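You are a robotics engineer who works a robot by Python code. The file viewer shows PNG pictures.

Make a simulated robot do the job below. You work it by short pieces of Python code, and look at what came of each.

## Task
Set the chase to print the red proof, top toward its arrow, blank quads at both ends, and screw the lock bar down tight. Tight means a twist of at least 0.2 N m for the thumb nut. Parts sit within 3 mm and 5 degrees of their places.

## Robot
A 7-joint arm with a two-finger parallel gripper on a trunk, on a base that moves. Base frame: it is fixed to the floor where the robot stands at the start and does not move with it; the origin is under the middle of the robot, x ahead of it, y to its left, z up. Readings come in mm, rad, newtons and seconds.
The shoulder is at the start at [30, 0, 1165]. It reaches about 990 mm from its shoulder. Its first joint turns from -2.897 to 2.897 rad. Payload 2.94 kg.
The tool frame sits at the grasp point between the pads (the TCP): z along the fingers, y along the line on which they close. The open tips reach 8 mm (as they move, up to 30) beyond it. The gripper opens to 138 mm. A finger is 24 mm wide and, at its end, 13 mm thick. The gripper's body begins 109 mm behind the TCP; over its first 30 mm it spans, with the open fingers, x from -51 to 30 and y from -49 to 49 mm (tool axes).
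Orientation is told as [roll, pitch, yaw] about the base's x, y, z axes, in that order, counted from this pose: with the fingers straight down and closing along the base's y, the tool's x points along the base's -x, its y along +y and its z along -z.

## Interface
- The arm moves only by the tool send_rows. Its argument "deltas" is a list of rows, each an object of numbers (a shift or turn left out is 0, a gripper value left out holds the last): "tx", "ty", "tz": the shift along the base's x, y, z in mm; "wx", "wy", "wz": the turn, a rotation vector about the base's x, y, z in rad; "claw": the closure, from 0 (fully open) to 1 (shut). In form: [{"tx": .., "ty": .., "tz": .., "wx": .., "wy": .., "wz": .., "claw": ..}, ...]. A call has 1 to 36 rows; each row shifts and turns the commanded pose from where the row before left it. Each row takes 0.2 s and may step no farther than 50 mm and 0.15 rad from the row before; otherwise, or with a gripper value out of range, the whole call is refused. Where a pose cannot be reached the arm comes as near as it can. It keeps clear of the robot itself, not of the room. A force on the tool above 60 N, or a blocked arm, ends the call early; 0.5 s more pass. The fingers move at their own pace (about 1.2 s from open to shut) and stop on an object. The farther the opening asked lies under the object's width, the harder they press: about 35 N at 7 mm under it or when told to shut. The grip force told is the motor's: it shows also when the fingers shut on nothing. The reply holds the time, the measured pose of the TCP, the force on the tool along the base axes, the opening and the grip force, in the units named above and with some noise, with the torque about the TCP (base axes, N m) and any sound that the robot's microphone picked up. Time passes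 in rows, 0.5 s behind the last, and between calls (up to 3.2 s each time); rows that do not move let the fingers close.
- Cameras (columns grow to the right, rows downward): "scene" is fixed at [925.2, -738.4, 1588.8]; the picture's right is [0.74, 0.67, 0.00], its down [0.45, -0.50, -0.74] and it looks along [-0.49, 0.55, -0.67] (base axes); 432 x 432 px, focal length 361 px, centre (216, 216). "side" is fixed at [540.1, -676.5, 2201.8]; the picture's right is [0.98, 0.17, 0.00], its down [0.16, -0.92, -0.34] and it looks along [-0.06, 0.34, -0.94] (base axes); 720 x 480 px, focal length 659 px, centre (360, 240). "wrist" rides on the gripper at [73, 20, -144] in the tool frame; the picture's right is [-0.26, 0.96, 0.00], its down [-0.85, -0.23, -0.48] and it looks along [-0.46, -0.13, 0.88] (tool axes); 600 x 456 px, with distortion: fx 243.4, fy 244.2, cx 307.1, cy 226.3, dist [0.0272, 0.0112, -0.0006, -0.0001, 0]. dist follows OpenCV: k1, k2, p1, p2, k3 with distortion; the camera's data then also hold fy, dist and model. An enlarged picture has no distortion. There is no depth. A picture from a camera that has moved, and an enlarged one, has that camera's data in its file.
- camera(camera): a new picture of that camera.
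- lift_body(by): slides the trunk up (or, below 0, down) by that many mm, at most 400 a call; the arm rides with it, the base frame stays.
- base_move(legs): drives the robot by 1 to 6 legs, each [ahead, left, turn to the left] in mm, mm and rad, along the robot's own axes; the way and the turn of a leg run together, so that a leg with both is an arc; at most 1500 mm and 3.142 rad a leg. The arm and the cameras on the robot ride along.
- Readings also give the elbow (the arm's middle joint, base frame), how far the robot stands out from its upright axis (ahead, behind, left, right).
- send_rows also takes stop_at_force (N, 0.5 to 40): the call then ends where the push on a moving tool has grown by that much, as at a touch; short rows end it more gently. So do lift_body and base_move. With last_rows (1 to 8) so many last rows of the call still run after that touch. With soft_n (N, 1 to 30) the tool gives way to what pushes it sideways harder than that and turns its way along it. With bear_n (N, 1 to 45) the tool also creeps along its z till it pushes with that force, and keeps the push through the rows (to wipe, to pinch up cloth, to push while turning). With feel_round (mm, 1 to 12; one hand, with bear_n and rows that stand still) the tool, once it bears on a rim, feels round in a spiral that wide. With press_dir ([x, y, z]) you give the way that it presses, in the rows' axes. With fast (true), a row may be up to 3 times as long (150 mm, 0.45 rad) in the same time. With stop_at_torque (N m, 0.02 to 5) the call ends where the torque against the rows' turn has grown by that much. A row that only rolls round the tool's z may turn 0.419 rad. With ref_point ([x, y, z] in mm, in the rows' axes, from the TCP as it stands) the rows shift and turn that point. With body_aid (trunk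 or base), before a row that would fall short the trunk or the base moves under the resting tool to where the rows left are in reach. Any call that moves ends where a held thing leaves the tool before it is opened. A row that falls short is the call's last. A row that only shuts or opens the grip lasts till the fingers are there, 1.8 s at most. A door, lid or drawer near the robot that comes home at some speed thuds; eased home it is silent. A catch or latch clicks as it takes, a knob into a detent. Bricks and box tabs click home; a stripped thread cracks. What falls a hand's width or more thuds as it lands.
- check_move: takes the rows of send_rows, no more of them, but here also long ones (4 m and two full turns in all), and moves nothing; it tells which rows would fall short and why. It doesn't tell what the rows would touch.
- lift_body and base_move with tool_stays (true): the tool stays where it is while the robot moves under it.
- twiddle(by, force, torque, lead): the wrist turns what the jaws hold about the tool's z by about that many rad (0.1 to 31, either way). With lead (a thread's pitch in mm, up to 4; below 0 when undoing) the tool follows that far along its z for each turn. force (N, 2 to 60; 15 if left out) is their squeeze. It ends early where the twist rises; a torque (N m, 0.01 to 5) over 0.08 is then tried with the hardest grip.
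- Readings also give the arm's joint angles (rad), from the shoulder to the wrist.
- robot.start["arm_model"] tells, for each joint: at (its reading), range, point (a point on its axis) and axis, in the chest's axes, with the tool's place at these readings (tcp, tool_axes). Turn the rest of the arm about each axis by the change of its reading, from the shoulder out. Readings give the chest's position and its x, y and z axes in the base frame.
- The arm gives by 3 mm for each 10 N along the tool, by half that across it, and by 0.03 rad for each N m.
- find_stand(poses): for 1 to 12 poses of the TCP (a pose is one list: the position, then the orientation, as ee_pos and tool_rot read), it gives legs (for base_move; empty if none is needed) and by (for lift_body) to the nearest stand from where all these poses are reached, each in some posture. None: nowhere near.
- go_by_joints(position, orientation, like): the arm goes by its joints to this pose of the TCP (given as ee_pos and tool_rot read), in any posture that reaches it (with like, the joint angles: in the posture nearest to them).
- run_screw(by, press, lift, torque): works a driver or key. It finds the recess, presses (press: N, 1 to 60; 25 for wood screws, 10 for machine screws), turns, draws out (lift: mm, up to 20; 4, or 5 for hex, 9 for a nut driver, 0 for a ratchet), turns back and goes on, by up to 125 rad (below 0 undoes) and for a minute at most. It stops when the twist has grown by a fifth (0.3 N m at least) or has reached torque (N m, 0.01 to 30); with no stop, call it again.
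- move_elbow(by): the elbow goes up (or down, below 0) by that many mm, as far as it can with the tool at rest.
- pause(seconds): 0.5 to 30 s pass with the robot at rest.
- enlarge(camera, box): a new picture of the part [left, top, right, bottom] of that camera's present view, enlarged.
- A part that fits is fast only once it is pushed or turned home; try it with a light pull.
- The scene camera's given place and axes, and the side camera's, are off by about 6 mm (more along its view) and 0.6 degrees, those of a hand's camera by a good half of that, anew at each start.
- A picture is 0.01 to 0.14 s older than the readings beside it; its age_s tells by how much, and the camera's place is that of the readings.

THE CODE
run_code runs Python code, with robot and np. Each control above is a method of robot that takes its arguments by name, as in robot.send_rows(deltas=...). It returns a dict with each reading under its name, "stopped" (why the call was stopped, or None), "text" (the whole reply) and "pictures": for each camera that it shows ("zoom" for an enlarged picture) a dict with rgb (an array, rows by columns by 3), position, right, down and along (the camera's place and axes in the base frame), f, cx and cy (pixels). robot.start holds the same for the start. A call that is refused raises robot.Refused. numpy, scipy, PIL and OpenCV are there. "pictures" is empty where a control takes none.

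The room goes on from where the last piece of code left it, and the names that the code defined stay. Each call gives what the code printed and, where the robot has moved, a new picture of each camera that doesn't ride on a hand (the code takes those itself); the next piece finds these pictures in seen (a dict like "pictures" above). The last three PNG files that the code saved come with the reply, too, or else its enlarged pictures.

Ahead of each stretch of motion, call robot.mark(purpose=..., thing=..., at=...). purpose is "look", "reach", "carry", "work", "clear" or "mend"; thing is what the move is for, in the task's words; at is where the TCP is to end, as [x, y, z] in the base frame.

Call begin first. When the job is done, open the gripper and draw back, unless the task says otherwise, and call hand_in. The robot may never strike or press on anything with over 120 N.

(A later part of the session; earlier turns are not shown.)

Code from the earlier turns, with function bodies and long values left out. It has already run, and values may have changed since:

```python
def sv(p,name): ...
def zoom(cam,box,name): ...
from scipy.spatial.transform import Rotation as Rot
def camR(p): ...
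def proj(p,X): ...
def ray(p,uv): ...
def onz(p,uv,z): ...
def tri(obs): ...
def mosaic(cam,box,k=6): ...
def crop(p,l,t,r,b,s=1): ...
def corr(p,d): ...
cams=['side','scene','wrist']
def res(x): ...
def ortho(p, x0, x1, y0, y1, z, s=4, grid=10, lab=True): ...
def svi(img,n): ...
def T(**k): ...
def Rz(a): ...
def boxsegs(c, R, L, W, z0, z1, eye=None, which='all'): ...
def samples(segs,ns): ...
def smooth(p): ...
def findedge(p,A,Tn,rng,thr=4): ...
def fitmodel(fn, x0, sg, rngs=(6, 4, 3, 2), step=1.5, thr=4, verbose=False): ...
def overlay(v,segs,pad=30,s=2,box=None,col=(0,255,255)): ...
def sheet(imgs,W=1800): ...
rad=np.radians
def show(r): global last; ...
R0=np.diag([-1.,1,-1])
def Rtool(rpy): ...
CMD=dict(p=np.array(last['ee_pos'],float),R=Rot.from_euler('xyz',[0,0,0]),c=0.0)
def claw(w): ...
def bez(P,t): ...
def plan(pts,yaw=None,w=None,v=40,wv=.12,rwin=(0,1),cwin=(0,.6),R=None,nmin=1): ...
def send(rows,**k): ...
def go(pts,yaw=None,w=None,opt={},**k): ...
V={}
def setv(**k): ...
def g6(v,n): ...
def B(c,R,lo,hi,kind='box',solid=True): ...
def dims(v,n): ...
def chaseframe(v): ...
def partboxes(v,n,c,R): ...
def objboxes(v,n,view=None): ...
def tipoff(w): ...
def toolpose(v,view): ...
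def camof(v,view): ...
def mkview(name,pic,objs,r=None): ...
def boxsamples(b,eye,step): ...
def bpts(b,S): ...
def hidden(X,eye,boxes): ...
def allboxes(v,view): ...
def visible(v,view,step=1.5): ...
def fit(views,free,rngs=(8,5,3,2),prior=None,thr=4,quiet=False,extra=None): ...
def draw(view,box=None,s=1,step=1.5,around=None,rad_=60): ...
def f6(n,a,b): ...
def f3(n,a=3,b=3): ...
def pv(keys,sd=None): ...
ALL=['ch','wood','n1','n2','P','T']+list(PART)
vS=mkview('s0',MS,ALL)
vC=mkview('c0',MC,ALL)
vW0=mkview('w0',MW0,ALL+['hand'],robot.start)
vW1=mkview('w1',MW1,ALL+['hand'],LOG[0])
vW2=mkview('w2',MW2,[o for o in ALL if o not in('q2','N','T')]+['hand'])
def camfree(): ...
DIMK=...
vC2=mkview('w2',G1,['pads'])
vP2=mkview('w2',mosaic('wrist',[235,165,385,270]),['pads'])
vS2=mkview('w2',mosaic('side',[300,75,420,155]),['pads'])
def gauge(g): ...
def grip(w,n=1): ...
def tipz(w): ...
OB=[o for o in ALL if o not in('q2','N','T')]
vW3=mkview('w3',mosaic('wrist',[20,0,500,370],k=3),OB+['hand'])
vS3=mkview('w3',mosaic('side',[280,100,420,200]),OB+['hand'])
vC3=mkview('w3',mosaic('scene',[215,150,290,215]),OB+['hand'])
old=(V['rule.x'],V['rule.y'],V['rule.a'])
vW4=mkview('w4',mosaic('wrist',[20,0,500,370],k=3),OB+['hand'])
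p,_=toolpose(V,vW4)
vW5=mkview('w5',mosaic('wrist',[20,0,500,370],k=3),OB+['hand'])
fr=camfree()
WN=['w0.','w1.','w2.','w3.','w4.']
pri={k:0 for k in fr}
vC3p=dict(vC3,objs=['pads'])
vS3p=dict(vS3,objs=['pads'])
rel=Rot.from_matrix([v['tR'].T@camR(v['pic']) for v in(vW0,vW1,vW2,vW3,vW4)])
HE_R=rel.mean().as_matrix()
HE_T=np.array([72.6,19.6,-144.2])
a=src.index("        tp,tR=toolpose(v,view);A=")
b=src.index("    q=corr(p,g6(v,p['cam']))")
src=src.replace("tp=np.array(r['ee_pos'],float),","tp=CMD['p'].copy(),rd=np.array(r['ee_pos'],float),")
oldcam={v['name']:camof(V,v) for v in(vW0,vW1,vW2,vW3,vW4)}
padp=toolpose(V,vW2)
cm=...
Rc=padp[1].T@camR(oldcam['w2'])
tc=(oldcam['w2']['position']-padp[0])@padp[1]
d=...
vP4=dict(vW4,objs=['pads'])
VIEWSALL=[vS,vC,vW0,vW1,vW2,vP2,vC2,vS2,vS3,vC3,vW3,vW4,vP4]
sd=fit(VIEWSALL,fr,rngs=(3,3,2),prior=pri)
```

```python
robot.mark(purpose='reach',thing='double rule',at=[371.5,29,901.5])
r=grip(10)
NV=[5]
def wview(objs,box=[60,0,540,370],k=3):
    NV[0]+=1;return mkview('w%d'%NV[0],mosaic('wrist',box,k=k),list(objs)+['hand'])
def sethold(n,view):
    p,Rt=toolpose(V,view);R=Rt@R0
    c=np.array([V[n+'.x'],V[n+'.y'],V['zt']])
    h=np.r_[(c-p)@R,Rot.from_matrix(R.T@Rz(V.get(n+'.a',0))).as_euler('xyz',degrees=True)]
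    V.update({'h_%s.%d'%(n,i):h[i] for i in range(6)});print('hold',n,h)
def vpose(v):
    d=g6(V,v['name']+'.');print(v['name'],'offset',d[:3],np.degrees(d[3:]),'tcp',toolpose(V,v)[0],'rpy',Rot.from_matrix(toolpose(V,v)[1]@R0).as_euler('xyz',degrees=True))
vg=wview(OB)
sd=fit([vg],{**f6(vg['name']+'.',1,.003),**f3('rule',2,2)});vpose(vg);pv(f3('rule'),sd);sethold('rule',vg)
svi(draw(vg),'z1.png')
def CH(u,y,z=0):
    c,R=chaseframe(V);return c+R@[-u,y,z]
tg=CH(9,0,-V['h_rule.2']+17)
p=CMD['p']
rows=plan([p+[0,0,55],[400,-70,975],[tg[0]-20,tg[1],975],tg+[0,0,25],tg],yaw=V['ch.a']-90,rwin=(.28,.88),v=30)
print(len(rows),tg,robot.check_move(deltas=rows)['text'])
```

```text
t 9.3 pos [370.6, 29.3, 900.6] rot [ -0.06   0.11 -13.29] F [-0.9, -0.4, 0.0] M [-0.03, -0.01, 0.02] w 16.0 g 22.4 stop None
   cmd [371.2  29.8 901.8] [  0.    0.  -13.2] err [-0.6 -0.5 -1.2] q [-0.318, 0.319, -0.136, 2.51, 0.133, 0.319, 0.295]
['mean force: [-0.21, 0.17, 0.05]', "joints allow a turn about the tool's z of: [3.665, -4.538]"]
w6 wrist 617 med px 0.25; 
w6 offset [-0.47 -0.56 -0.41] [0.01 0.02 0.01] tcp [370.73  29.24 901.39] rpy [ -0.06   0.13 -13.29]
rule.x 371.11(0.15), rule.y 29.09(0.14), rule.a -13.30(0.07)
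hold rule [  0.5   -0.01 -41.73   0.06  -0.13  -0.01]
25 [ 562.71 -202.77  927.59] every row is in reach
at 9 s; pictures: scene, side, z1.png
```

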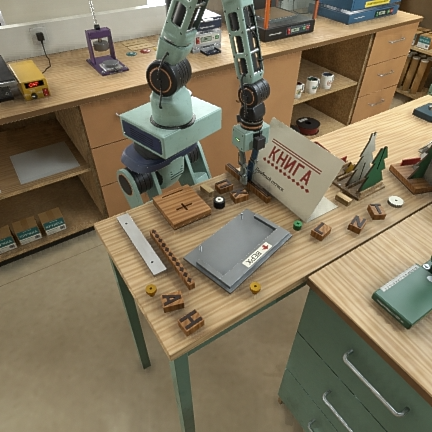

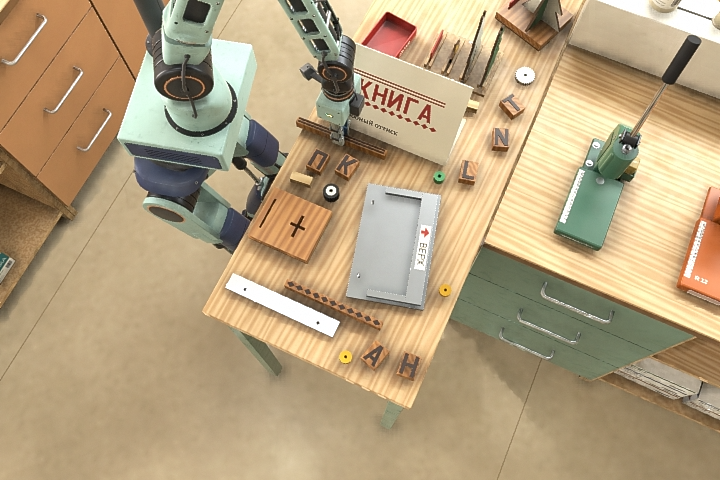

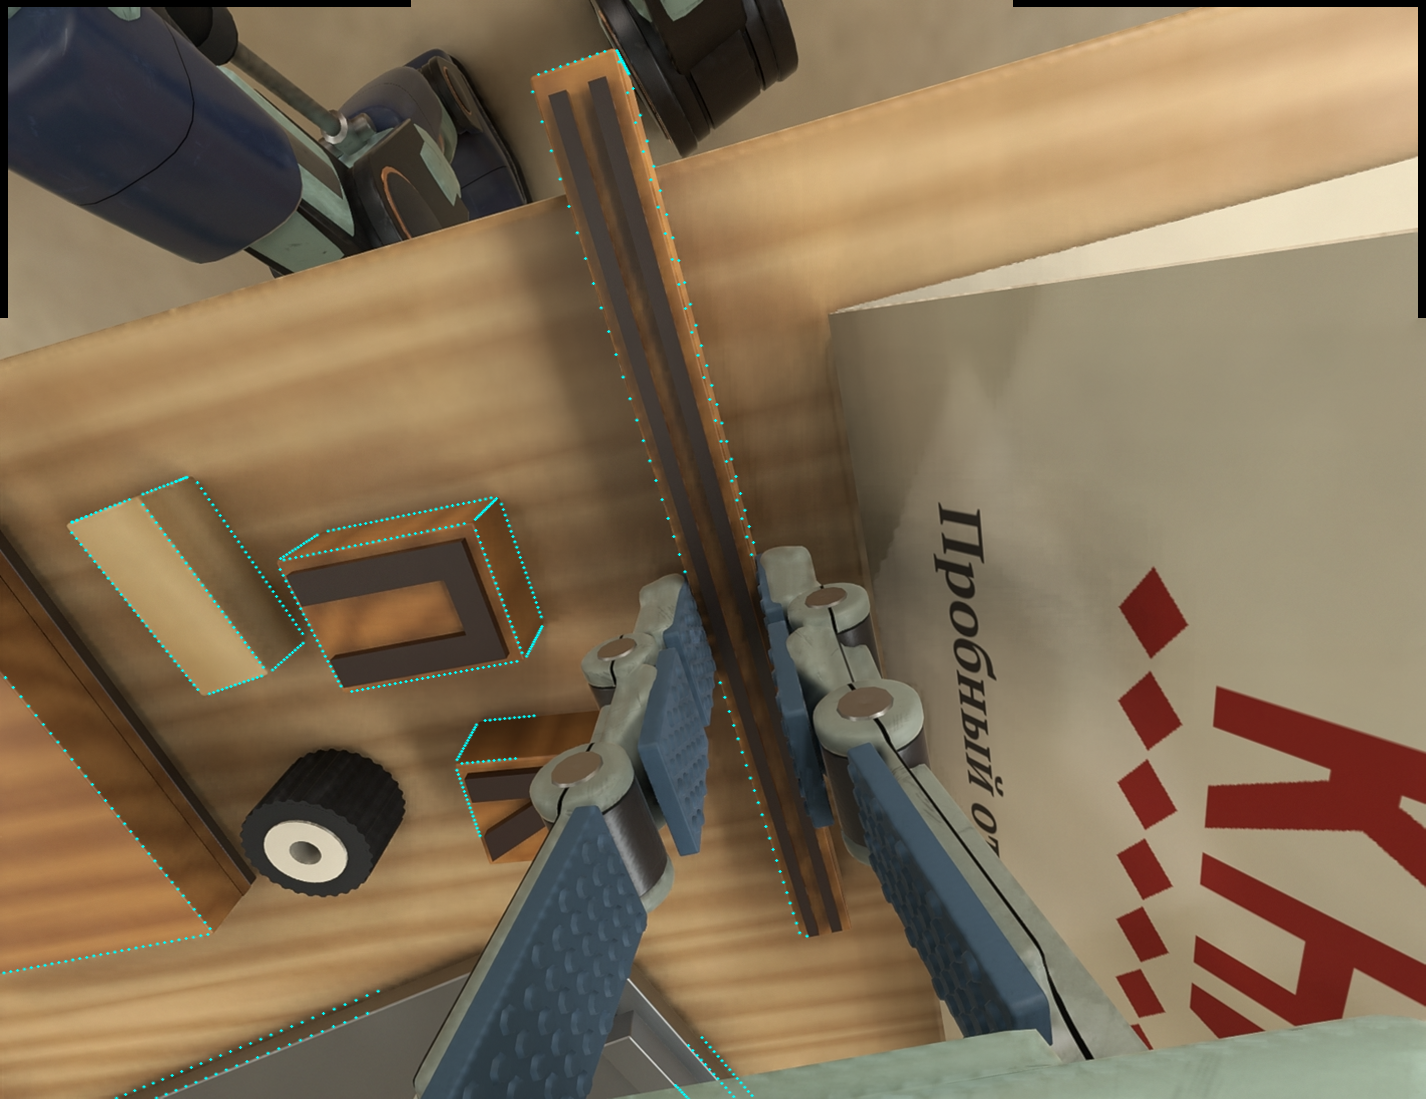

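```python
# fixed obstacles for path checks
a=np.array([612.5,2.7,863.]);b=np.array([322.9,79.1,863]);c=np.array([638.4,100.3,1037.]);ex=(b-a)/np.linalg.norm(b-a);ez=(c-a)-ex*((c-a)@ex);hh=np.linalg.norm(ez);ez/=hh
OBST={'proof':B(a,np.stack([ex,np.cross(ez,ex),ez],1),[0,-2,0],[300,2,hh]),
'green':B([604,-30,860],np.eye(3),[-13,-13,0],[13,13,18]),'black':B([374,-109,860],np.eye(3),[-18,-18,0],[18,18,26]),
'rack':B([679,198.6,860],Rz(-14.8),[-190,0,0],[0,140,8]),'rackrails':B([679,198.6,860],Rz(-14.8),[-190,3,0],[-3,140,32]),
'treelow':B([679,198.6,860],Rz(-14.8),[-70,10,0],[-8,130,80]),'treemid':B([679,198.6,860],Rz(-14.8),[-70,25,0],[-8,115,125]),'treetop':B([679,198.6,860],Rz(-14.8),[-70,50,0],[-8,90,195])}
def surf(b,step=6):
    g=[np.linspace(0,1,max(2,int((b['hi'][i]-b['lo'][i])/step)+1)) for i in range(3)]
    S=np.stack(np.meshgrid(*g,indexing='ij'),-1).reshape(-1,3);S=S[((S==0)|(S==1)).any(1)];return bpts(b,S)
def handpts(w):
    I=np.eye(3);z=np.zeros(3);t=tipz(w);o=[B(z,I,[-51,-20,-170],[-30,20,-125]),B(z,I,[-30,-49,-175],[30,49,-109]),B(z,I,[30,0,-200],[88,38,-135]),B(z,I,[-42,-42,-310],[42,42,-175])]
    for s in(-1,1):
        y=sorted([s*w/2,s*(w/2+13)]);o.append(B(z,I,[-12,y[0],t-25],[12,y[1],t]))
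        y=sorted([s*(w/2+1),s*(w/2+22)]);o.append(B(z,I,[-14,y[0],-55],[14,y[1],t-25]))
        y=sorted([s*20,s*max(42,w/2+22)]);o.append(B(z,I,[-14,y[0],-109],[14,y[1],-55]))
    return np.concatenate([surf(b) for b in o])
def sdf(b,X):
    q=np.abs((X-b['c'])@b['R']-(b['lo']+b['hi'])/2)-(b['hi']-b['lo'])/2
    return np.linalg.norm(np.maximum(q,0),axis=1)+np.minimum(q.max(1),0)
def clearance(rows,objs,held=None,w=None,lim=15):
    obs=list(OBST.items())+[(n,b) for n in objs for b in objboxes(V,n)]
    p=CMD['p'].copy();R=CMD['R'];res={}
    if held:
        h=g6(V,'h_'+held+'.');HP=surf(partboxes(V,held,h[:3],Rot.from_euler('xyz',h[3:],degrees=True).as_matrix())[0])
    for i,q in enumerate(rows):
        hp=handpts(w or 138*(1-q.get('claw',CMD['c'])))
        for k in range(3):
            p=p+np.array([q.get(a,0) for a in('tx','ty','tz')])/3;R=Rot.from_rotvec(np.array([q.get(a,0) for a in('wx','wy','wz')])/3)*R
            for nm,X in [('hand',p+hp@(R.as_matrix()@R0).T)]+([('held',p+HP@R.as_matrix().T)] if held else []):
                for n,b in obs:
                    d=sdf(b,X).min()
                    if d<res.get((nm,n),(lim,))[0]:res[nm,n]=(round(float(d),1),i)
    print('clearance (%d rows):'%len(rows),res)
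    return min([v[0] for v in res.values()]+[lim])
SC=[o for o in ALL if o!='rule']
if clearance(rows,SC,'rule',16)>3:
    robot.mark(purpose='carry',thing='double rule',at=list(CH(9,0,41.7)))
    r=send(rows)
    vh=wview(SC+['held:rule'])
    n=vh['name']+'.'
    sd=fit([vh],{**f6(n,1.5,.003),**f6('h_rule.',.3,.5)},rngs=(12,8,5,3,2));vpose(vh);print(g6(V,'h_rule.'),g6(sd,'h_rule.'))
    svi(draw(vh),'z1.png')
```

```text
clearance (25 rows): {('held', 'ch'): (5.5, 24)}
t 14.6 pos [562.8, -202.8, 926.4] rot [  0.    -0.11 -90.01] F [1.3, -0.1, -0.6] M [-0.02, -0.02, 0.0] w 16.0 g 22.4 stop None
   cmd [ 562.71 -202.77  927.59] [  0.     0.   -90.38] err [ 0.09 -0.03 -1.19] q [-0.014, 0.7, -0.503, 1.761, 0.447, 0.796, 0.866]
["joints allow a turn about the tool's z of: [2.618, -5.061]"]
w7 wrist 897 med px 0.30; 
w7 offset [ 0.22 -0.27  0.24] [ 0.06 -0.1  -0.04] tcp [ 562.94 -203.04  927.83] rpy [  0.1   -0.05 -90.05]
[  0.47  -0.01 -41.74  -0.11  -0.44   0.03] [0.11 0.1  0.26 0.28 0.3  0.06]
at 15 s; pictures: scene, side, z1.png
```

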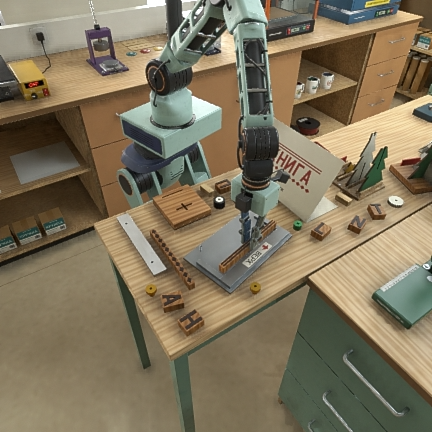

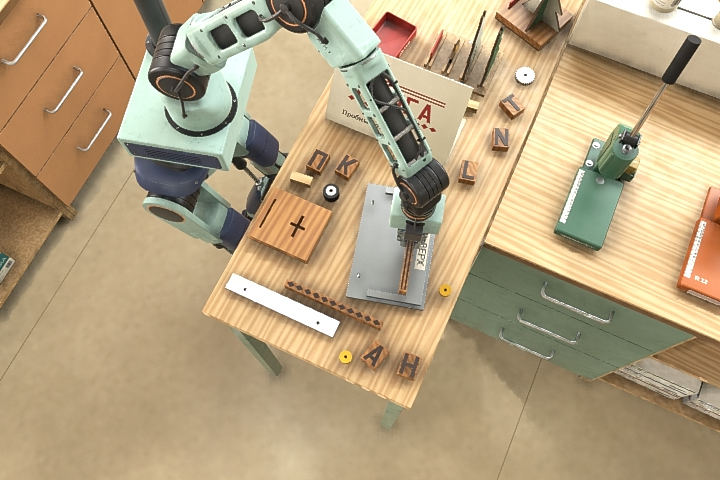

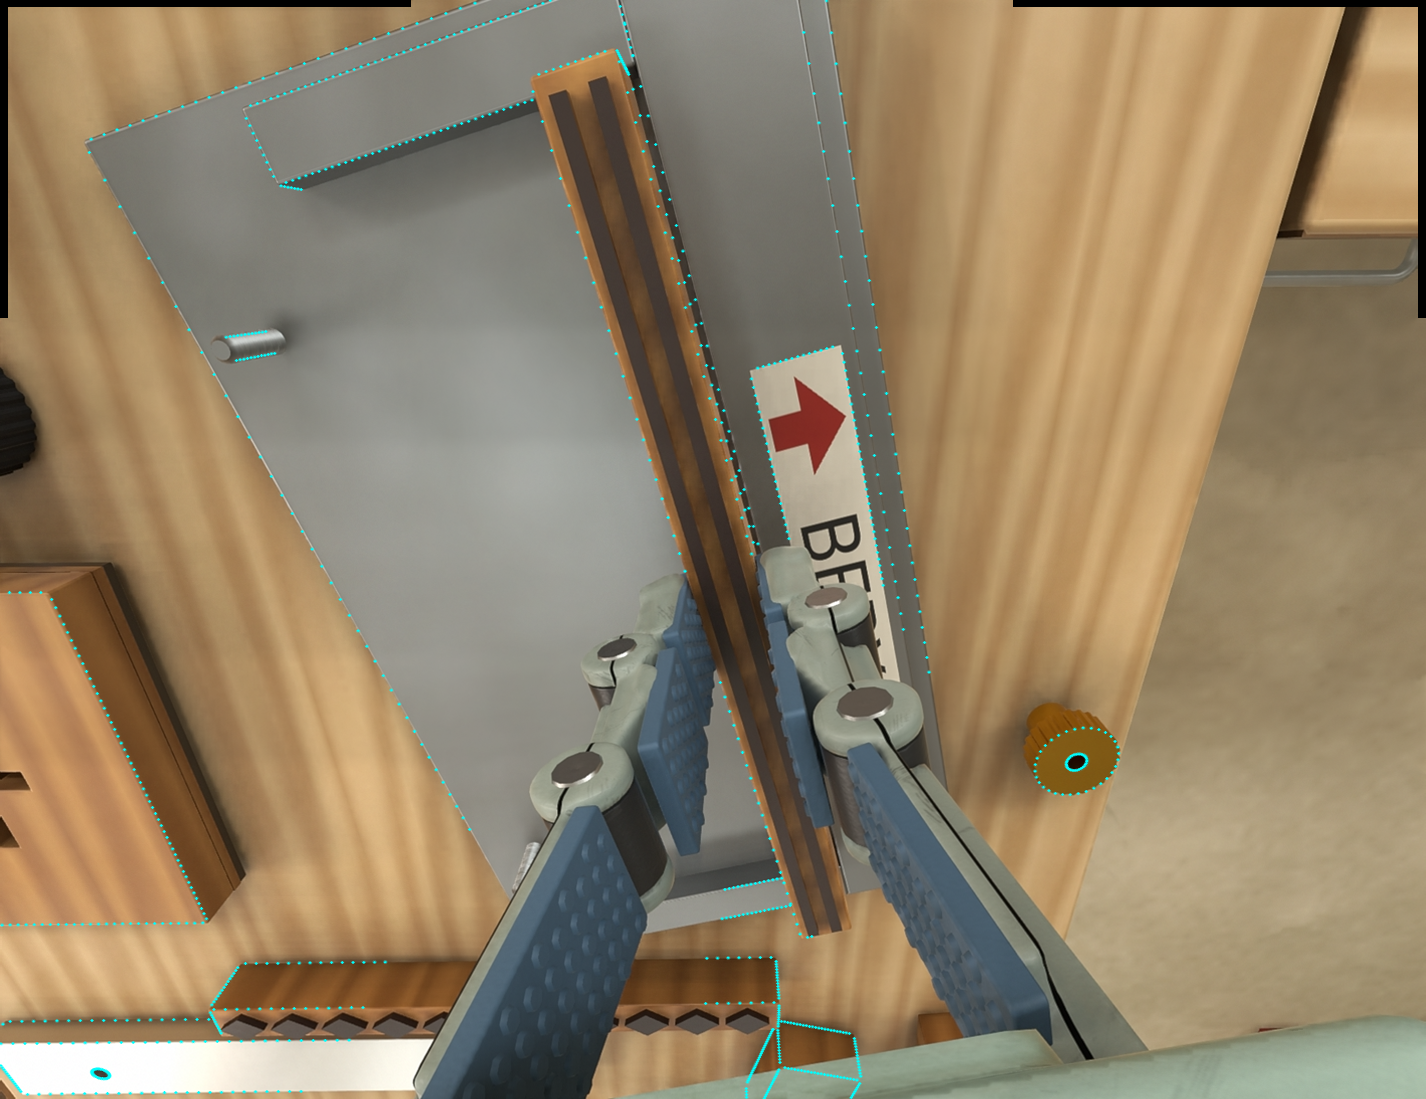

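```python
def fview(v,cam,box): 
    q=dict(v);q['pic']=mosaic(cam,box);return q
BS=[335,175,455,320];BC=[180,200,300,300]
vhC=fview(vh,'scene',BC);vhS=fview(vh,'side',BS)
VIEWSALL+=[vh,vhC,vhS];fr.update(f6(n,.6,.0012));pri.update({k:0 for k in f6(n,1,1)});WN.append(n)
sd=fit(VIEWSALL,{**fr,**f6('h_rule.',.3,.5)},rngs=(3,3,2),prior=pri)
for k in cams+WN:print(k,g6(V,k)[:3],np.degrees(g6(V,k)[3:]))
pv(['zt']+DIMK,sd);pv(f3('ch'),sd)
def heldpose(n,view):
    b=objboxes(V,'held:'+n,view)[0];return b['c'],b['R']
def inchase(c,R):
    o,Rc=chaseframe(V);q=(c-o)@Rc;return np.array([-q[0],q[1],q[2]]),Rot.from_matrix(Rc.T@R).as_euler('xyz',degrees=True)
print(inchase(*heldpose('rule',vh)),g6(V,'h_rule.'))
```

```text
s0 side 3581 med px 0.26; c0 scene 3520 med px 0.28; w0 wrist 1726 med px 0.34; w1 wrist 2154 med px 0.32; w2 wrist 1700 med px 0.30; w2 wrist 101 med px 0.54; w2 scene 146 med px 0.37; w2 side 87 med px 0.60; w3 side 908 med px 0.28; w3 scene 641 med px 0.35; w3 wrist 778 med px 0.33; w4 wrist 667 med px 0.25; w4 wrist 128 med px 0.59; w7 wrist 899 med px 0.29; w7 scene 1041 med px 0.38; w7 side 799 med px 0.25; 
side [-0.51  0.68 -2.2 ] [-0.36 -0.05 -0.06]
scene [ 0.83 -1.35  0.64] [-0.38  0.01 -0.45]
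wrist [-1.78 -0.81  2.35] [-0.19  0.48  0.06]
w0. [0.15 0.65 0.24] [-0.01 -0.    0.03]
w1. [-0.16 -0.3  -0.07] [-0.03 -0.01  0.03]
w2. [-0.38  0.74  0.03] [ 0.02 -0.04 -0.01]
w3. [ 0.32 -0.45  0.02] [-0.01 -0.03 -0.02]
w4. [-0.05 -0.49 -0.32] [-0.02  0.01  0.01]
w7. [ 0.14 -0.16  0.07] [ 0.04 -0.07 -0.03]
zt 859.71(0.32), plate 9.20(0.08), inW 223.23(0.21), wallT 13.56(0.05), wallH 11.35(0.08), studR 2.44(0.05), plB 122.91(0.13), plF 40.92(0.08), plW 263.72(0.24), topT 33.75(0.08), wallL 80.56(0.11), lab0 8.07(0.07), lab1 30.24(0.08), labW 100.13(0.18), studU 103.47(0.12), studY 85.02(0.09), rL 219.78(0.20), rW 16.00(0.04), rH 21.29(0.07), tL 47.77(0.06), tW 35.73(0.05), tH 21.38(0.06), qL 47.90(0.08), qW 19.77(0.07), qH 19.37(0.08), bL 249.95(0.24), bW 35.17(0.08), bH 10.56(0.09), holeR 3.51(0.05), holeO 3.55(0.08), wL 139.80(0.14), wW 123.76(0.13), wH 25.17(0.07), nR 12.69(0.05), nH 23.91(0.09), nr 3.14(0.05)
ch.x 571.89(0.32), ch.y -202.68(0.34), ch.a -0.36(0.06)
(array([ 9.02, -0.82, 16.99]), array([ -0.15,  -0.27, -89.66])) [  0.47  -0.03 -41.76  -0.22  -0.2    0.03]
at 15 s; pictures: 216_zoom.png, 217_zoom.png, 218_zoom.png
```

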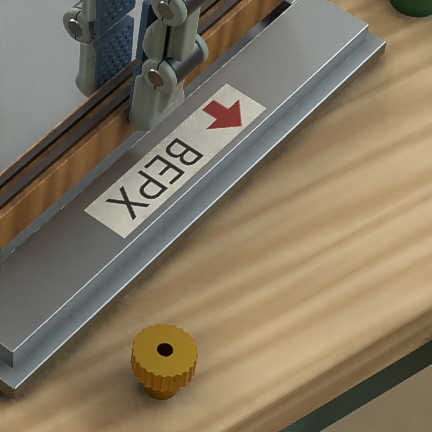

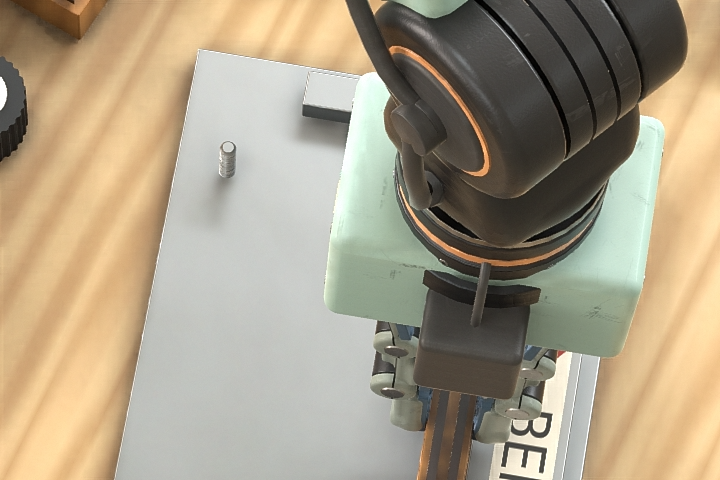

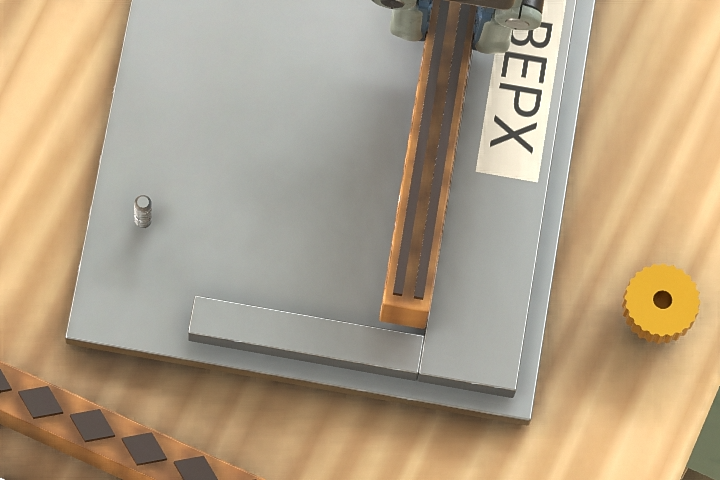

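```python
def delta(n,view,u,y,z,a):
    c,R=heldpose(n,view);q,e=inchase(c,R)
    da=(a-e[2]+180)%360-180
    return CH(u,y,z)-c,da
def cyaw(): return CMD['R'].as_euler('xyz',degrees=True)[2]
def refit(held,objs,fixed=True,sh=.3,sa=.5,extra={}):
    v=wview(objs+(['held:'+held] if held else []));n=v['name']+'.'
    fr_={**f6(n,1.5,.003)}
    if held:fr_.update(f6('h_'+held+'.',sh,sa))
    p0={k:V.get(k,0) for k in fr_}
    fit([v],fr_,rngs=(12,8,5,3),quiet=True)
    vs=[v]+([fview(v,'scene',BC),fview(v,'side',BS)] if fixed else [])
    sd=fit(vs,{**fr_,**extra},rngs=(4,3,2),prior=p0);vpose(v)
    if held:print('in hand',g6(V,'h_'+held+'.'),'in chase',*inchase(*heldpose(held,v)))
    return vs
d,da=delta('rule',vh,9.1,0,0,-90)
p=CMD['p']
r=go([p+[d[0],d[1],-3],p+[d[0],d[1],-8],p+d],yaw=cyaw()+da,v=4,rwin=(0,.3),opt=dict(stop_at_force=6))
vs=refit('rule',SC)
svi(draw(vs[0]),'z1.png')
```

```text
t 16.1 pos [561.8, -202.5, 910.8] rot [  0.11   0.06 -90.64] F [-0.3, -0.8, 0.1] M [0.2, -0.03, -0.02] w 16.0 g 21.3 stop None
   cmd [ 562.64 -201.94  910.6 ] [  0.     0.   -90.73] err [-0.84 -0.56  0.2 ] q [-0.002, 0.728, -0.487, 1.763, 0.466, 0.768, 0.86]
["joints allow a turn about the tool's z of: [2.618, -5.061]"]
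w8 wrist 745 med px 0.27; w8 scene 970 med px 0.36; w8 side 782 med px 0.22; 
w8 offset [-0.33 -0.56  0.85] [-0.    0.07  0.06] tcp [ 562.31 -202.5   911.45] rpy [  0.05   0.05 -90.59]
in hand [  0.42  -0.02 -41.79  -0.18  -0.1    0.02] in chase [ 9.57 -0.26  0.74] [ -0.14  -0.05 -90.21]
at 16 s; pictures: scene, side, z1.png
```

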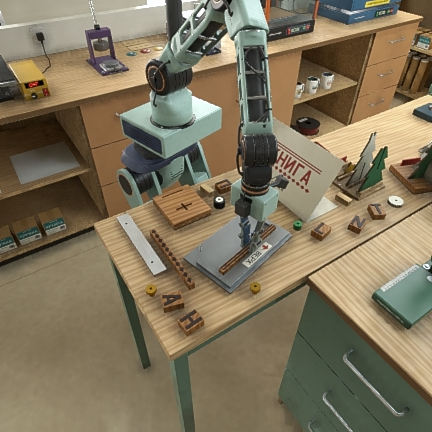

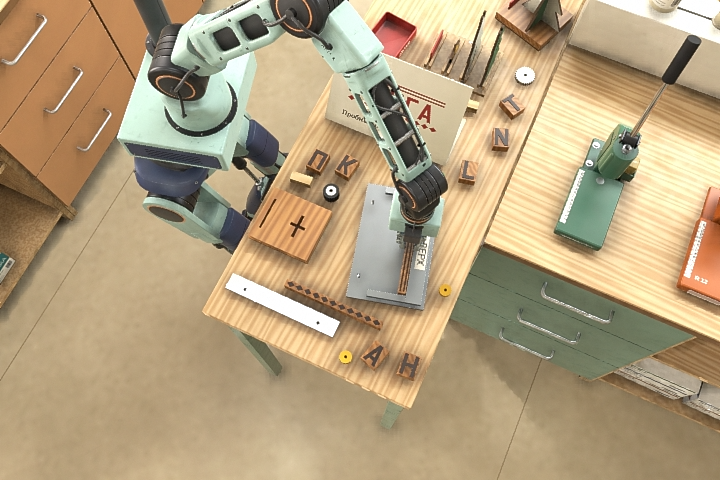

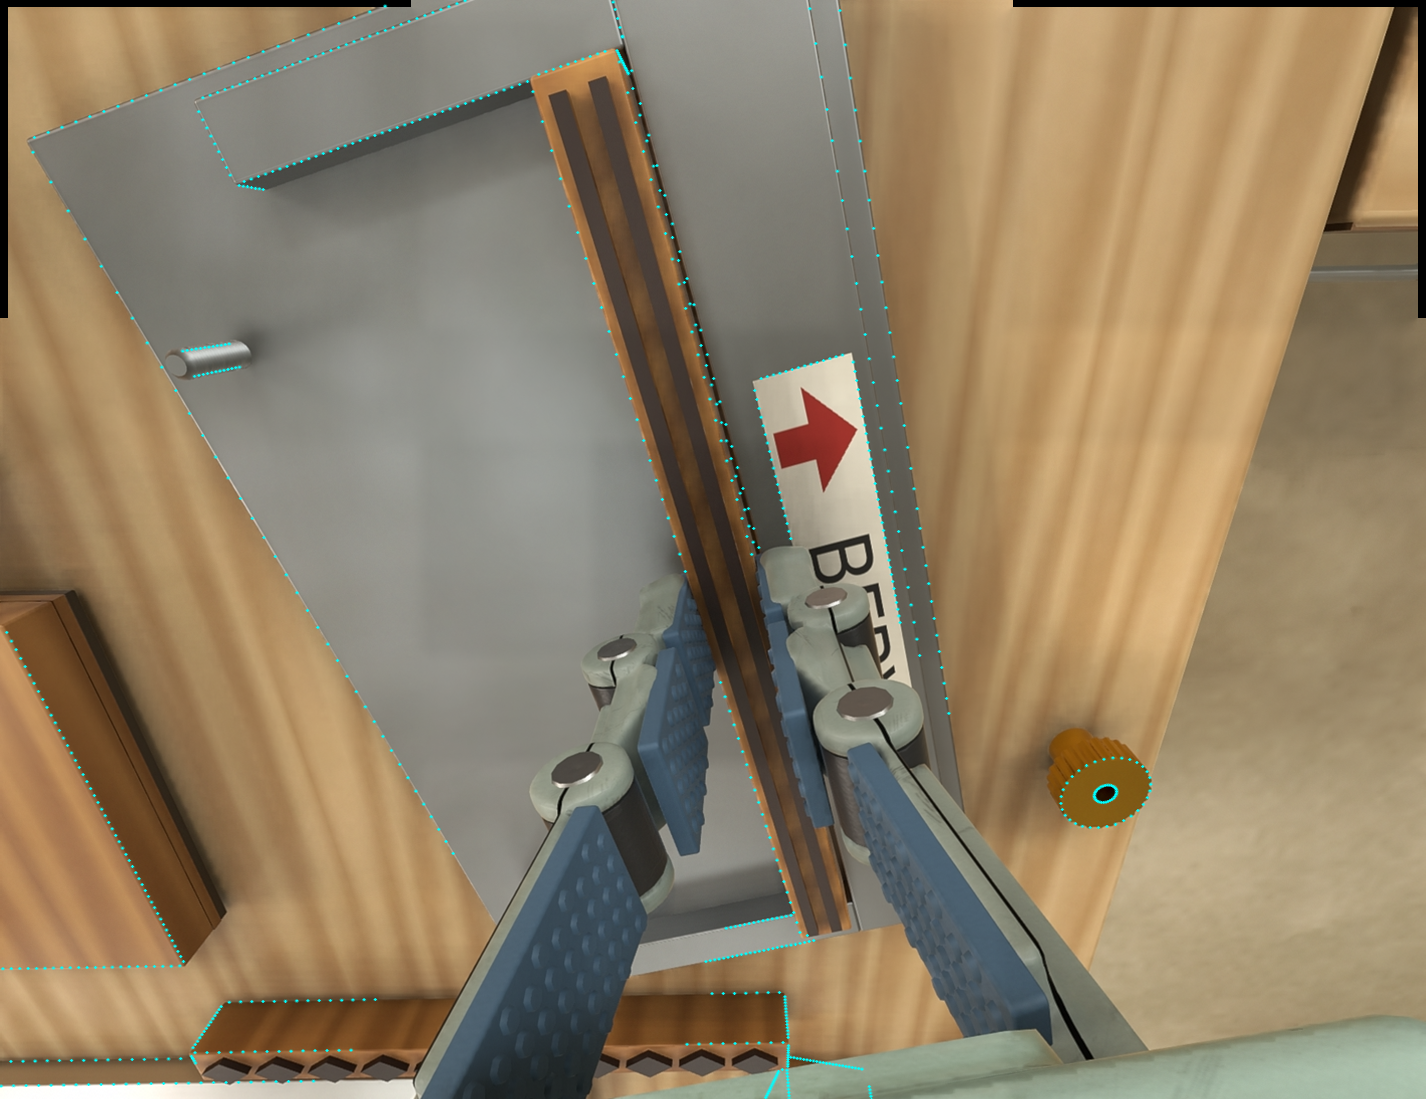

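```python
def placed(n,view):
    c,R=heldpose(n,view);V.update({n+'@c.x':c[0],n+'@c.y':c[1],n+'@c.a':Rot.from_matrix(R).as_euler('xyz',degrees=True)[2],n+'@c.z':V.get('rule@c.z',0.5)});SC.append(n+'@c')
placed('rule',vs[0]);V['rule@c.x']+=.8
r=send([dict(tx=.8,ty=.2,tz=.1,wz=.002)])
robot.mark(purpose='clear',thing='double rule',at=list(CMD['p']+[0,0,40]))
r=grip(26)
def report():
    for o in SC:
        if '@c' in o:
            b=objboxes(V,o)[0];q,e=inchase(b['c'],b['R']);print('  %-7s u %.2f y %.2f z %.2f a %.2f'%(o,*q,e[2]))
x,y,a=V['q1.x'],V['q1.y'],V['q1.a'];p=CMD['p']
rows=plan([p+[0,0,55],[x+40,y-15,975],[x,y,960],[x,y,925]],yaw=a,w=26,rwin=(.2,.88),v=36)
if clearance(rows,SC)>2.5:
    robot.mark(purpose='reach',thing='blank quad',at=[x,y,902])
    r=send(rows)
    v=wview(SC);n=v['name']+'.'
    vs=[v,fview(v,'scene',BC),fview(v,'side',BS)]
    sd=fit(vs,{**f6(n,1.5,.003),**f3('q1',1,1),**f3('rule@c',1,1),'rule@c.z':1},rngs=(10,6,4,3,2));vpose(v);pv(f3('q1'),sd);report()
    svi(draw(v),'z1.png')
```

```text
t 16.3 pos [562.1, -202.5, 910.7] rot [  0.11   0.06 -90.64] F [-0.7, -1.6, 3.9] M [0.14, 0.05, 0.02] w 16.0 g 22.4 stop None
   cmd [ 563.44 -201.74  910.7 ] [  0.     0.   -90.61] err [-1.34 -0.76  0.  ] q [-0.002, 0.728, -0.485, 1.763, 0.466, 0.768, 0.859]
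["joints allow a turn about the tool's z of: [2.618, -5.061]"]
t 16.9 pos [562.3, -203.2, 910.0] rot [  0.06   0.06 -90.53] F [0.3, -0.1, -0.2] M [0.0, 0.01, 0.03] w 26.5 g 0.1 stop None
   cmd [ 563.44 -201.74  910.7 ] [  0.     0.   -90.61] err [-1.14 -1.46 -0.7 ] q [-0.002, 0.73, -0.485, 1.761, 0.468, 0.768, 0.86]
['mean force: [-0.29, -0.2, 1.07]', "joints allow a turn about the tool's z of: [2.618, -5.061]"]
clearance (24 rows): {('hand', 'ch'): (2.1, 0), ('hand', 'rule@c'): (4.4, 2), ('hand', 'P'): (14.0, 23)}
at 17 s; pictures: scene, side
```

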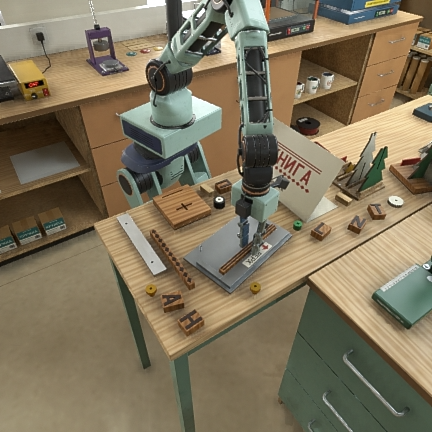

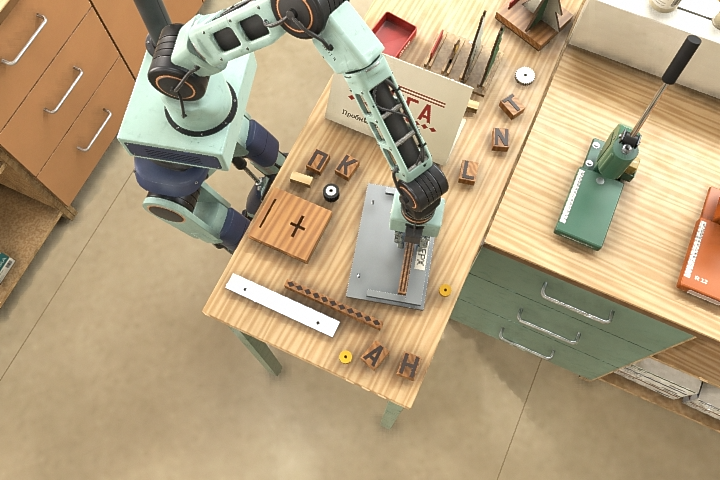

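```python
def lookpick(nm,others=(),fixed=True):
    v=wview(SC);n=v['name']+'.'
    vs=[v]+([fview(v,'scene',BC),fview(v,'side',BS)] if fixed else [])
    f={**f6(n,1.5,.003),**f3(nm,1,1)}
    for o in others:f.update(f3(o,1,1));f[o+'.z']=.5
    sd=fit(vs,f,rngs=(10,6,4,3,2));vpose(v);pv(f3(nm),sd);report()
    return vs
robot.mark(purpose='reach',thing='blank quad',at=[x,y,901])
r=send(rows)
vs=lookpick('q1',['rule@c'])
svi(draw(vs[0]),'z1.png');svi(sheet([draw(vs[1]),draw(vs[2])]),'z2.png')
```

```text
t 21.0 pos [335.8, -102.2, 970.5] rot [  0.     0.23 -19.31] F [0.6, 0.2, -0.5] M [0.0, 0.01, 0.04] w 26.5 g 0.1 stop None
   cmd [303.22 -87.93 925.  ] [ 0.    0.   -9.12] err [ 32.58 -14.27  45.5 ] q [-0.084, 0.04, -0.394, 2.56, 0.026, 0.55, 0.005]
['out of reach, approached as far as the arm can: row 18 (row 18: joint 4 at its end (1 is at the shoulder); short by 9.0 mm and 0.035 rad)', "joints allow a turn about the tool's z of: [2.967, -2.967]"]
w9 wrist 116 med px 0.77; w9 scene 1197 med px 0.35; w9 side 1182 med px 0.21; 
w9 offset [-0.01  0.68 -1.15] [ 0.02 -0.07 -0.01] tcp [303.21 -87.25 923.85] rpy [  0.05   0.17 -19.32]
q1.x 303.49(0.33), q1.y -87.54(0.45), q1.a -9.00(0.89)
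  rule@c  u 8.89 y -0.11 z 0.48 a -90.15
at 21 s; pictures: scene, side, z1.png, z2.png
```

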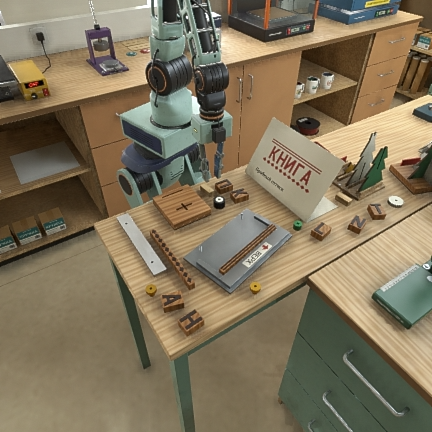

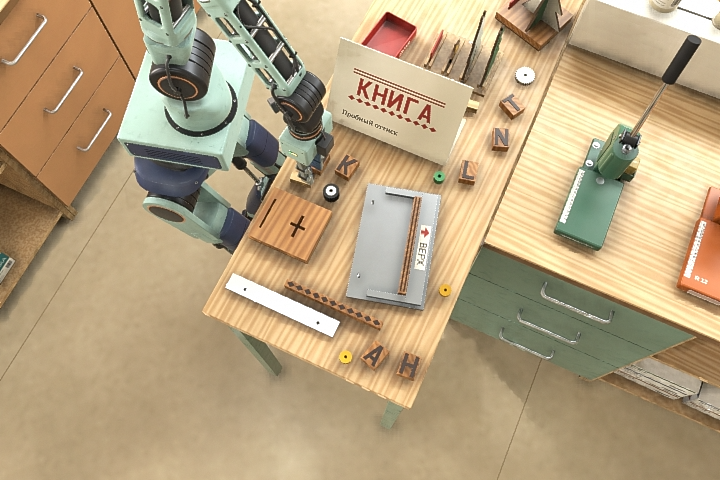

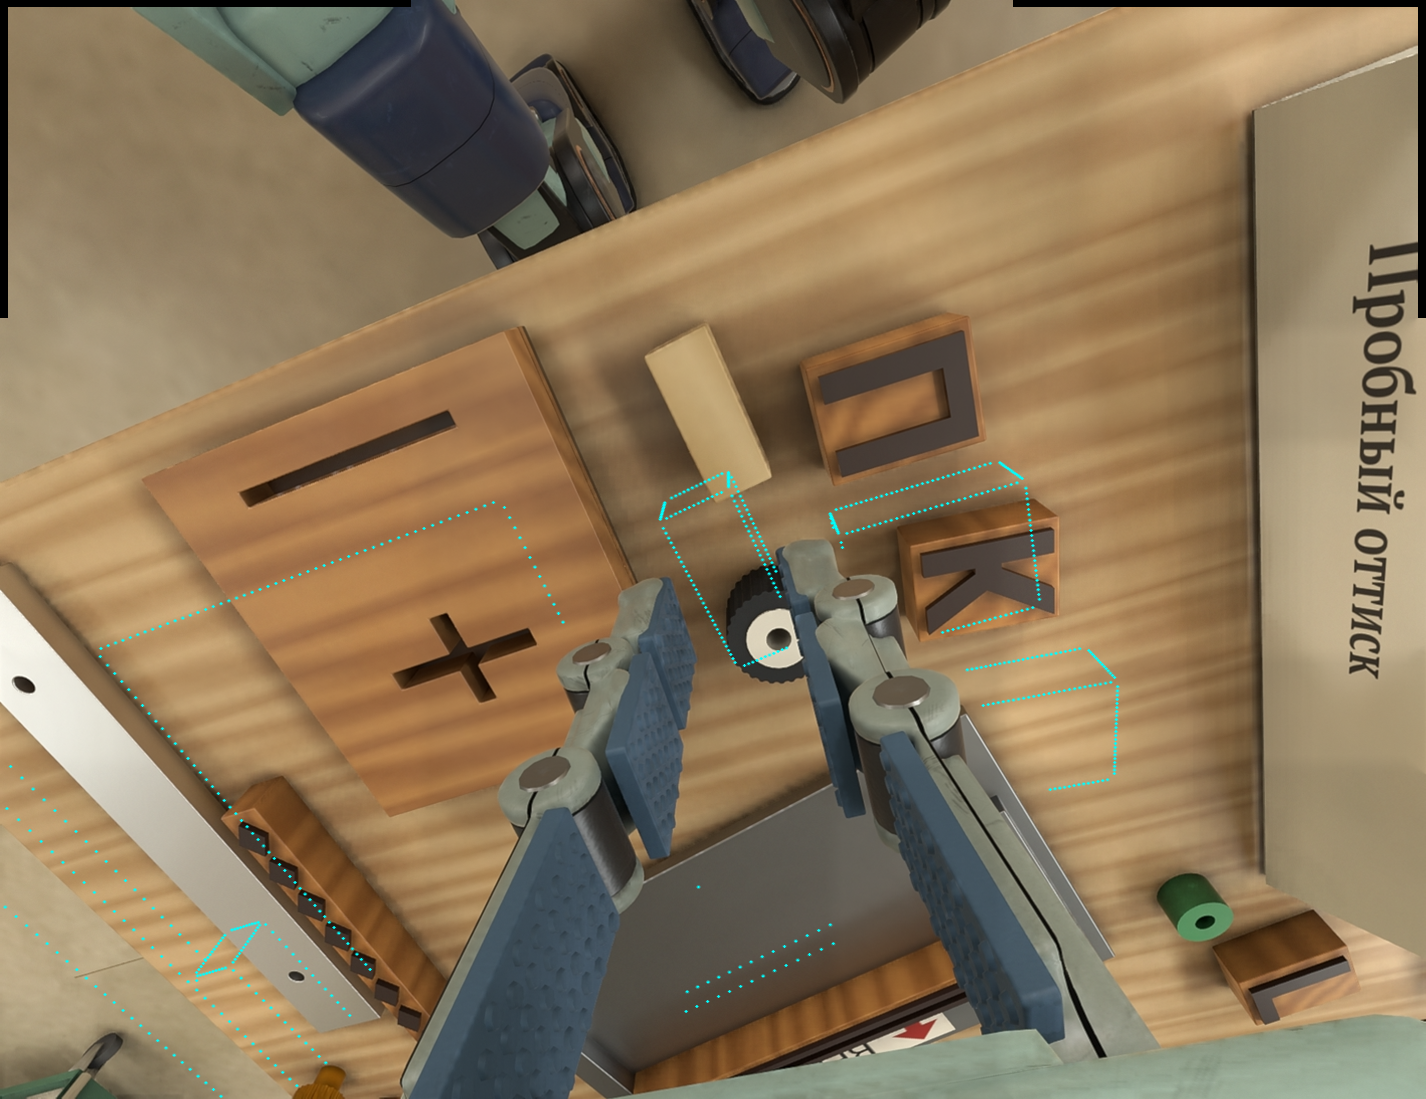

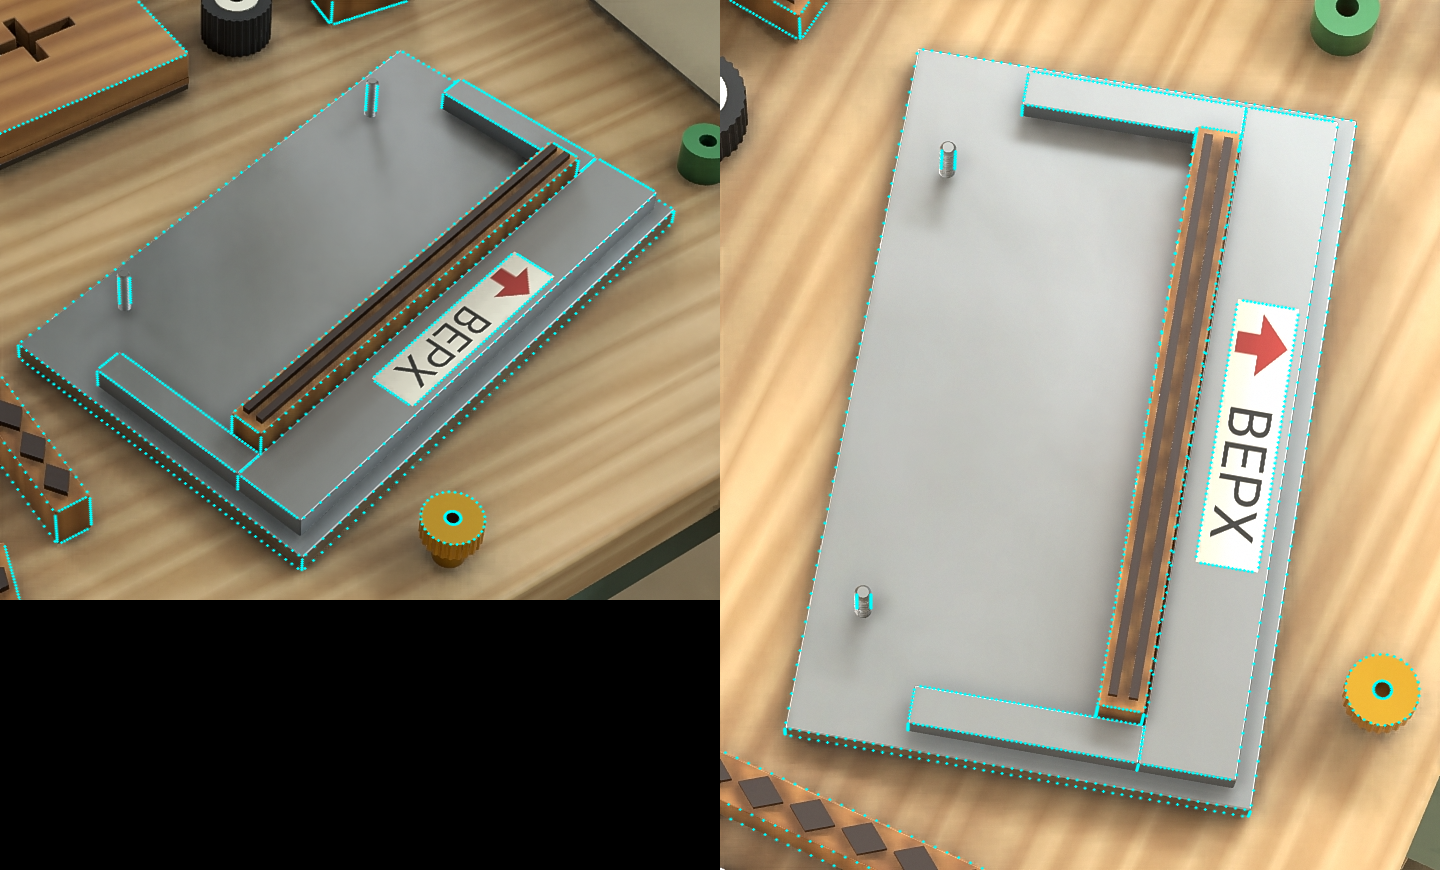

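```python
V.update({'q1.x':x,'q1.y':y,'q1.a':a})
v=vs[0];v['tp']=v['rd'].copy();n=v['name']+'.';V.update({k:0 for k in f6(n,1,1)})
sd=fit([v],f6(n,2,.003),rngs=(10,6,4,3,2));vpose(v)
CMD['p']=toolpose(V,v)[0];CMD['R']=Rot.from_matrix(toolpose(V,v)[1]@R0)
def RT(yaw,tilt): return Rot.from_euler('z',yaw,degrees=True)*Rot.from_euler('y',tilt,degrees=True)
Rq=RT(a,10.5);ax=Rq.as_matrix()@R0;print('tool z',ax[:,2])
tipc=np.array([x,y,V['zt']+13.2+12*np.sin(rad(10.5))])+Rz(a)@[3,0,0]
gq=tipc-ax[:,2]*tipz(20);print(gq)
def okrows(rows):
    t=robot.check_move(deltas=rows[:36])['text']
    if 'every row' not in t:print(t)
    return 'every row' in t
rows=plan([gq+[4,0,45],gq+[0,0,22]],R=Rq,v=20,rwin=(0,.6));print(okrows(rows));clearance(rows,SC)
rows2=plan([gq+[4,0,45],gq+[0,0,30],gq+[0,0,15],gq],R=Rq,v=20,rwin=(0,.5));print(okrows(rows2));clearance(rows2,SC)
```

```text
w9 wrist 1187 med px 0.27; 
w9 offset [ 0.    0.63 -0.74] [-0.11  0.01  0.08] tcp [ 335.8  -101.57  969.76] rpy [ -0.11   0.21 -19.23]
tool z [-0.18  0.03 -0.98]
[311.29 -89.23 903.02]
True
clearance (5 rows): {('hand', 'P'): (12.4, 4)}
True
clearance (6 rows): {('hand', 'P'): (2.9, 5), ('hand', 'q1'): (3.1, 4)}
at 21 s; pictures: scene, side
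```

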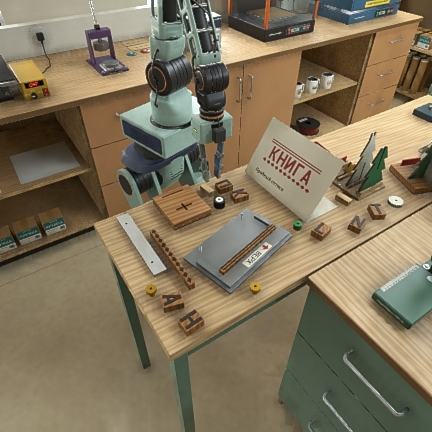

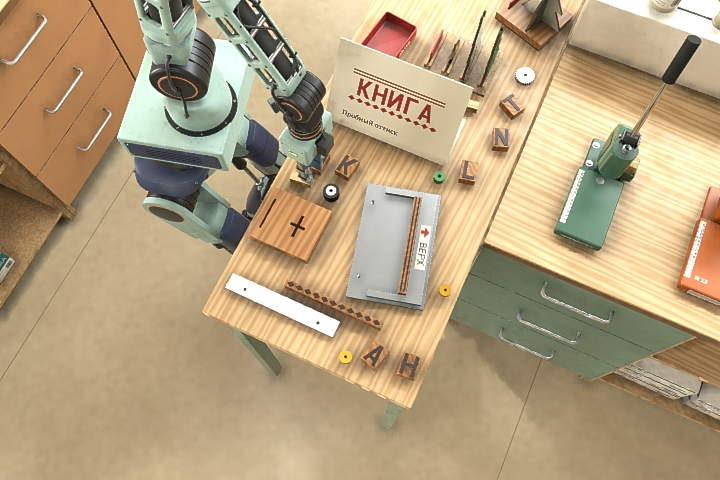

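```python
gq=gq-[0,0,.8]
robot.mark(purpose='reach',thing='blank quad',at=list(gq))
r=send(rows)
v=wview(SC);v['tp']=v['rd'].copy();n=v['name']+'.'
sd=fit([v],{**f6(n,2,.003),**f3('q1',1,1)},rngs=(10,6,4,3,2));vpose(v);pv(f3('q1'),sd)
print('true - cmd',toolpose(V,v)[0]-CMD['p'])
svi(draw(v),'z1.png')
```

```text
t 22.5 pos [312.9, -88.9, 924.8] rot [ 0.06 10.43 -9.11] F [-0.2, 0.6, 0.2] M [0.03, 0.0, 0.02] w 26.5 g 0.1 stop None
   cmd [311.29 -89.23 925.02] [ 0.   10.5  -9.12] err [ 1.61  0.33 -0.22] q [-0.052, 0.257, -0.335, 2.524, 0.119, 0.562, -0.227]
["joints allow a turn about the tool's z of: [4.189, -4.014]"]
w10 wrist 628 med px 0.30; 
w10 offset [-0.43  0.25  0.91] [ 0.    0.07 -0.01] tcp [312.47 -88.65 925.71] rpy [ 0.05 10.5  -9.13]
q1.x 303.27(0.11), q1.y -87.89(0.10), q1.a -9.06(0.21)
true - cmd [1.18 0.58 0.69]
at 22 s; pictures: scene, side, z1.png
```

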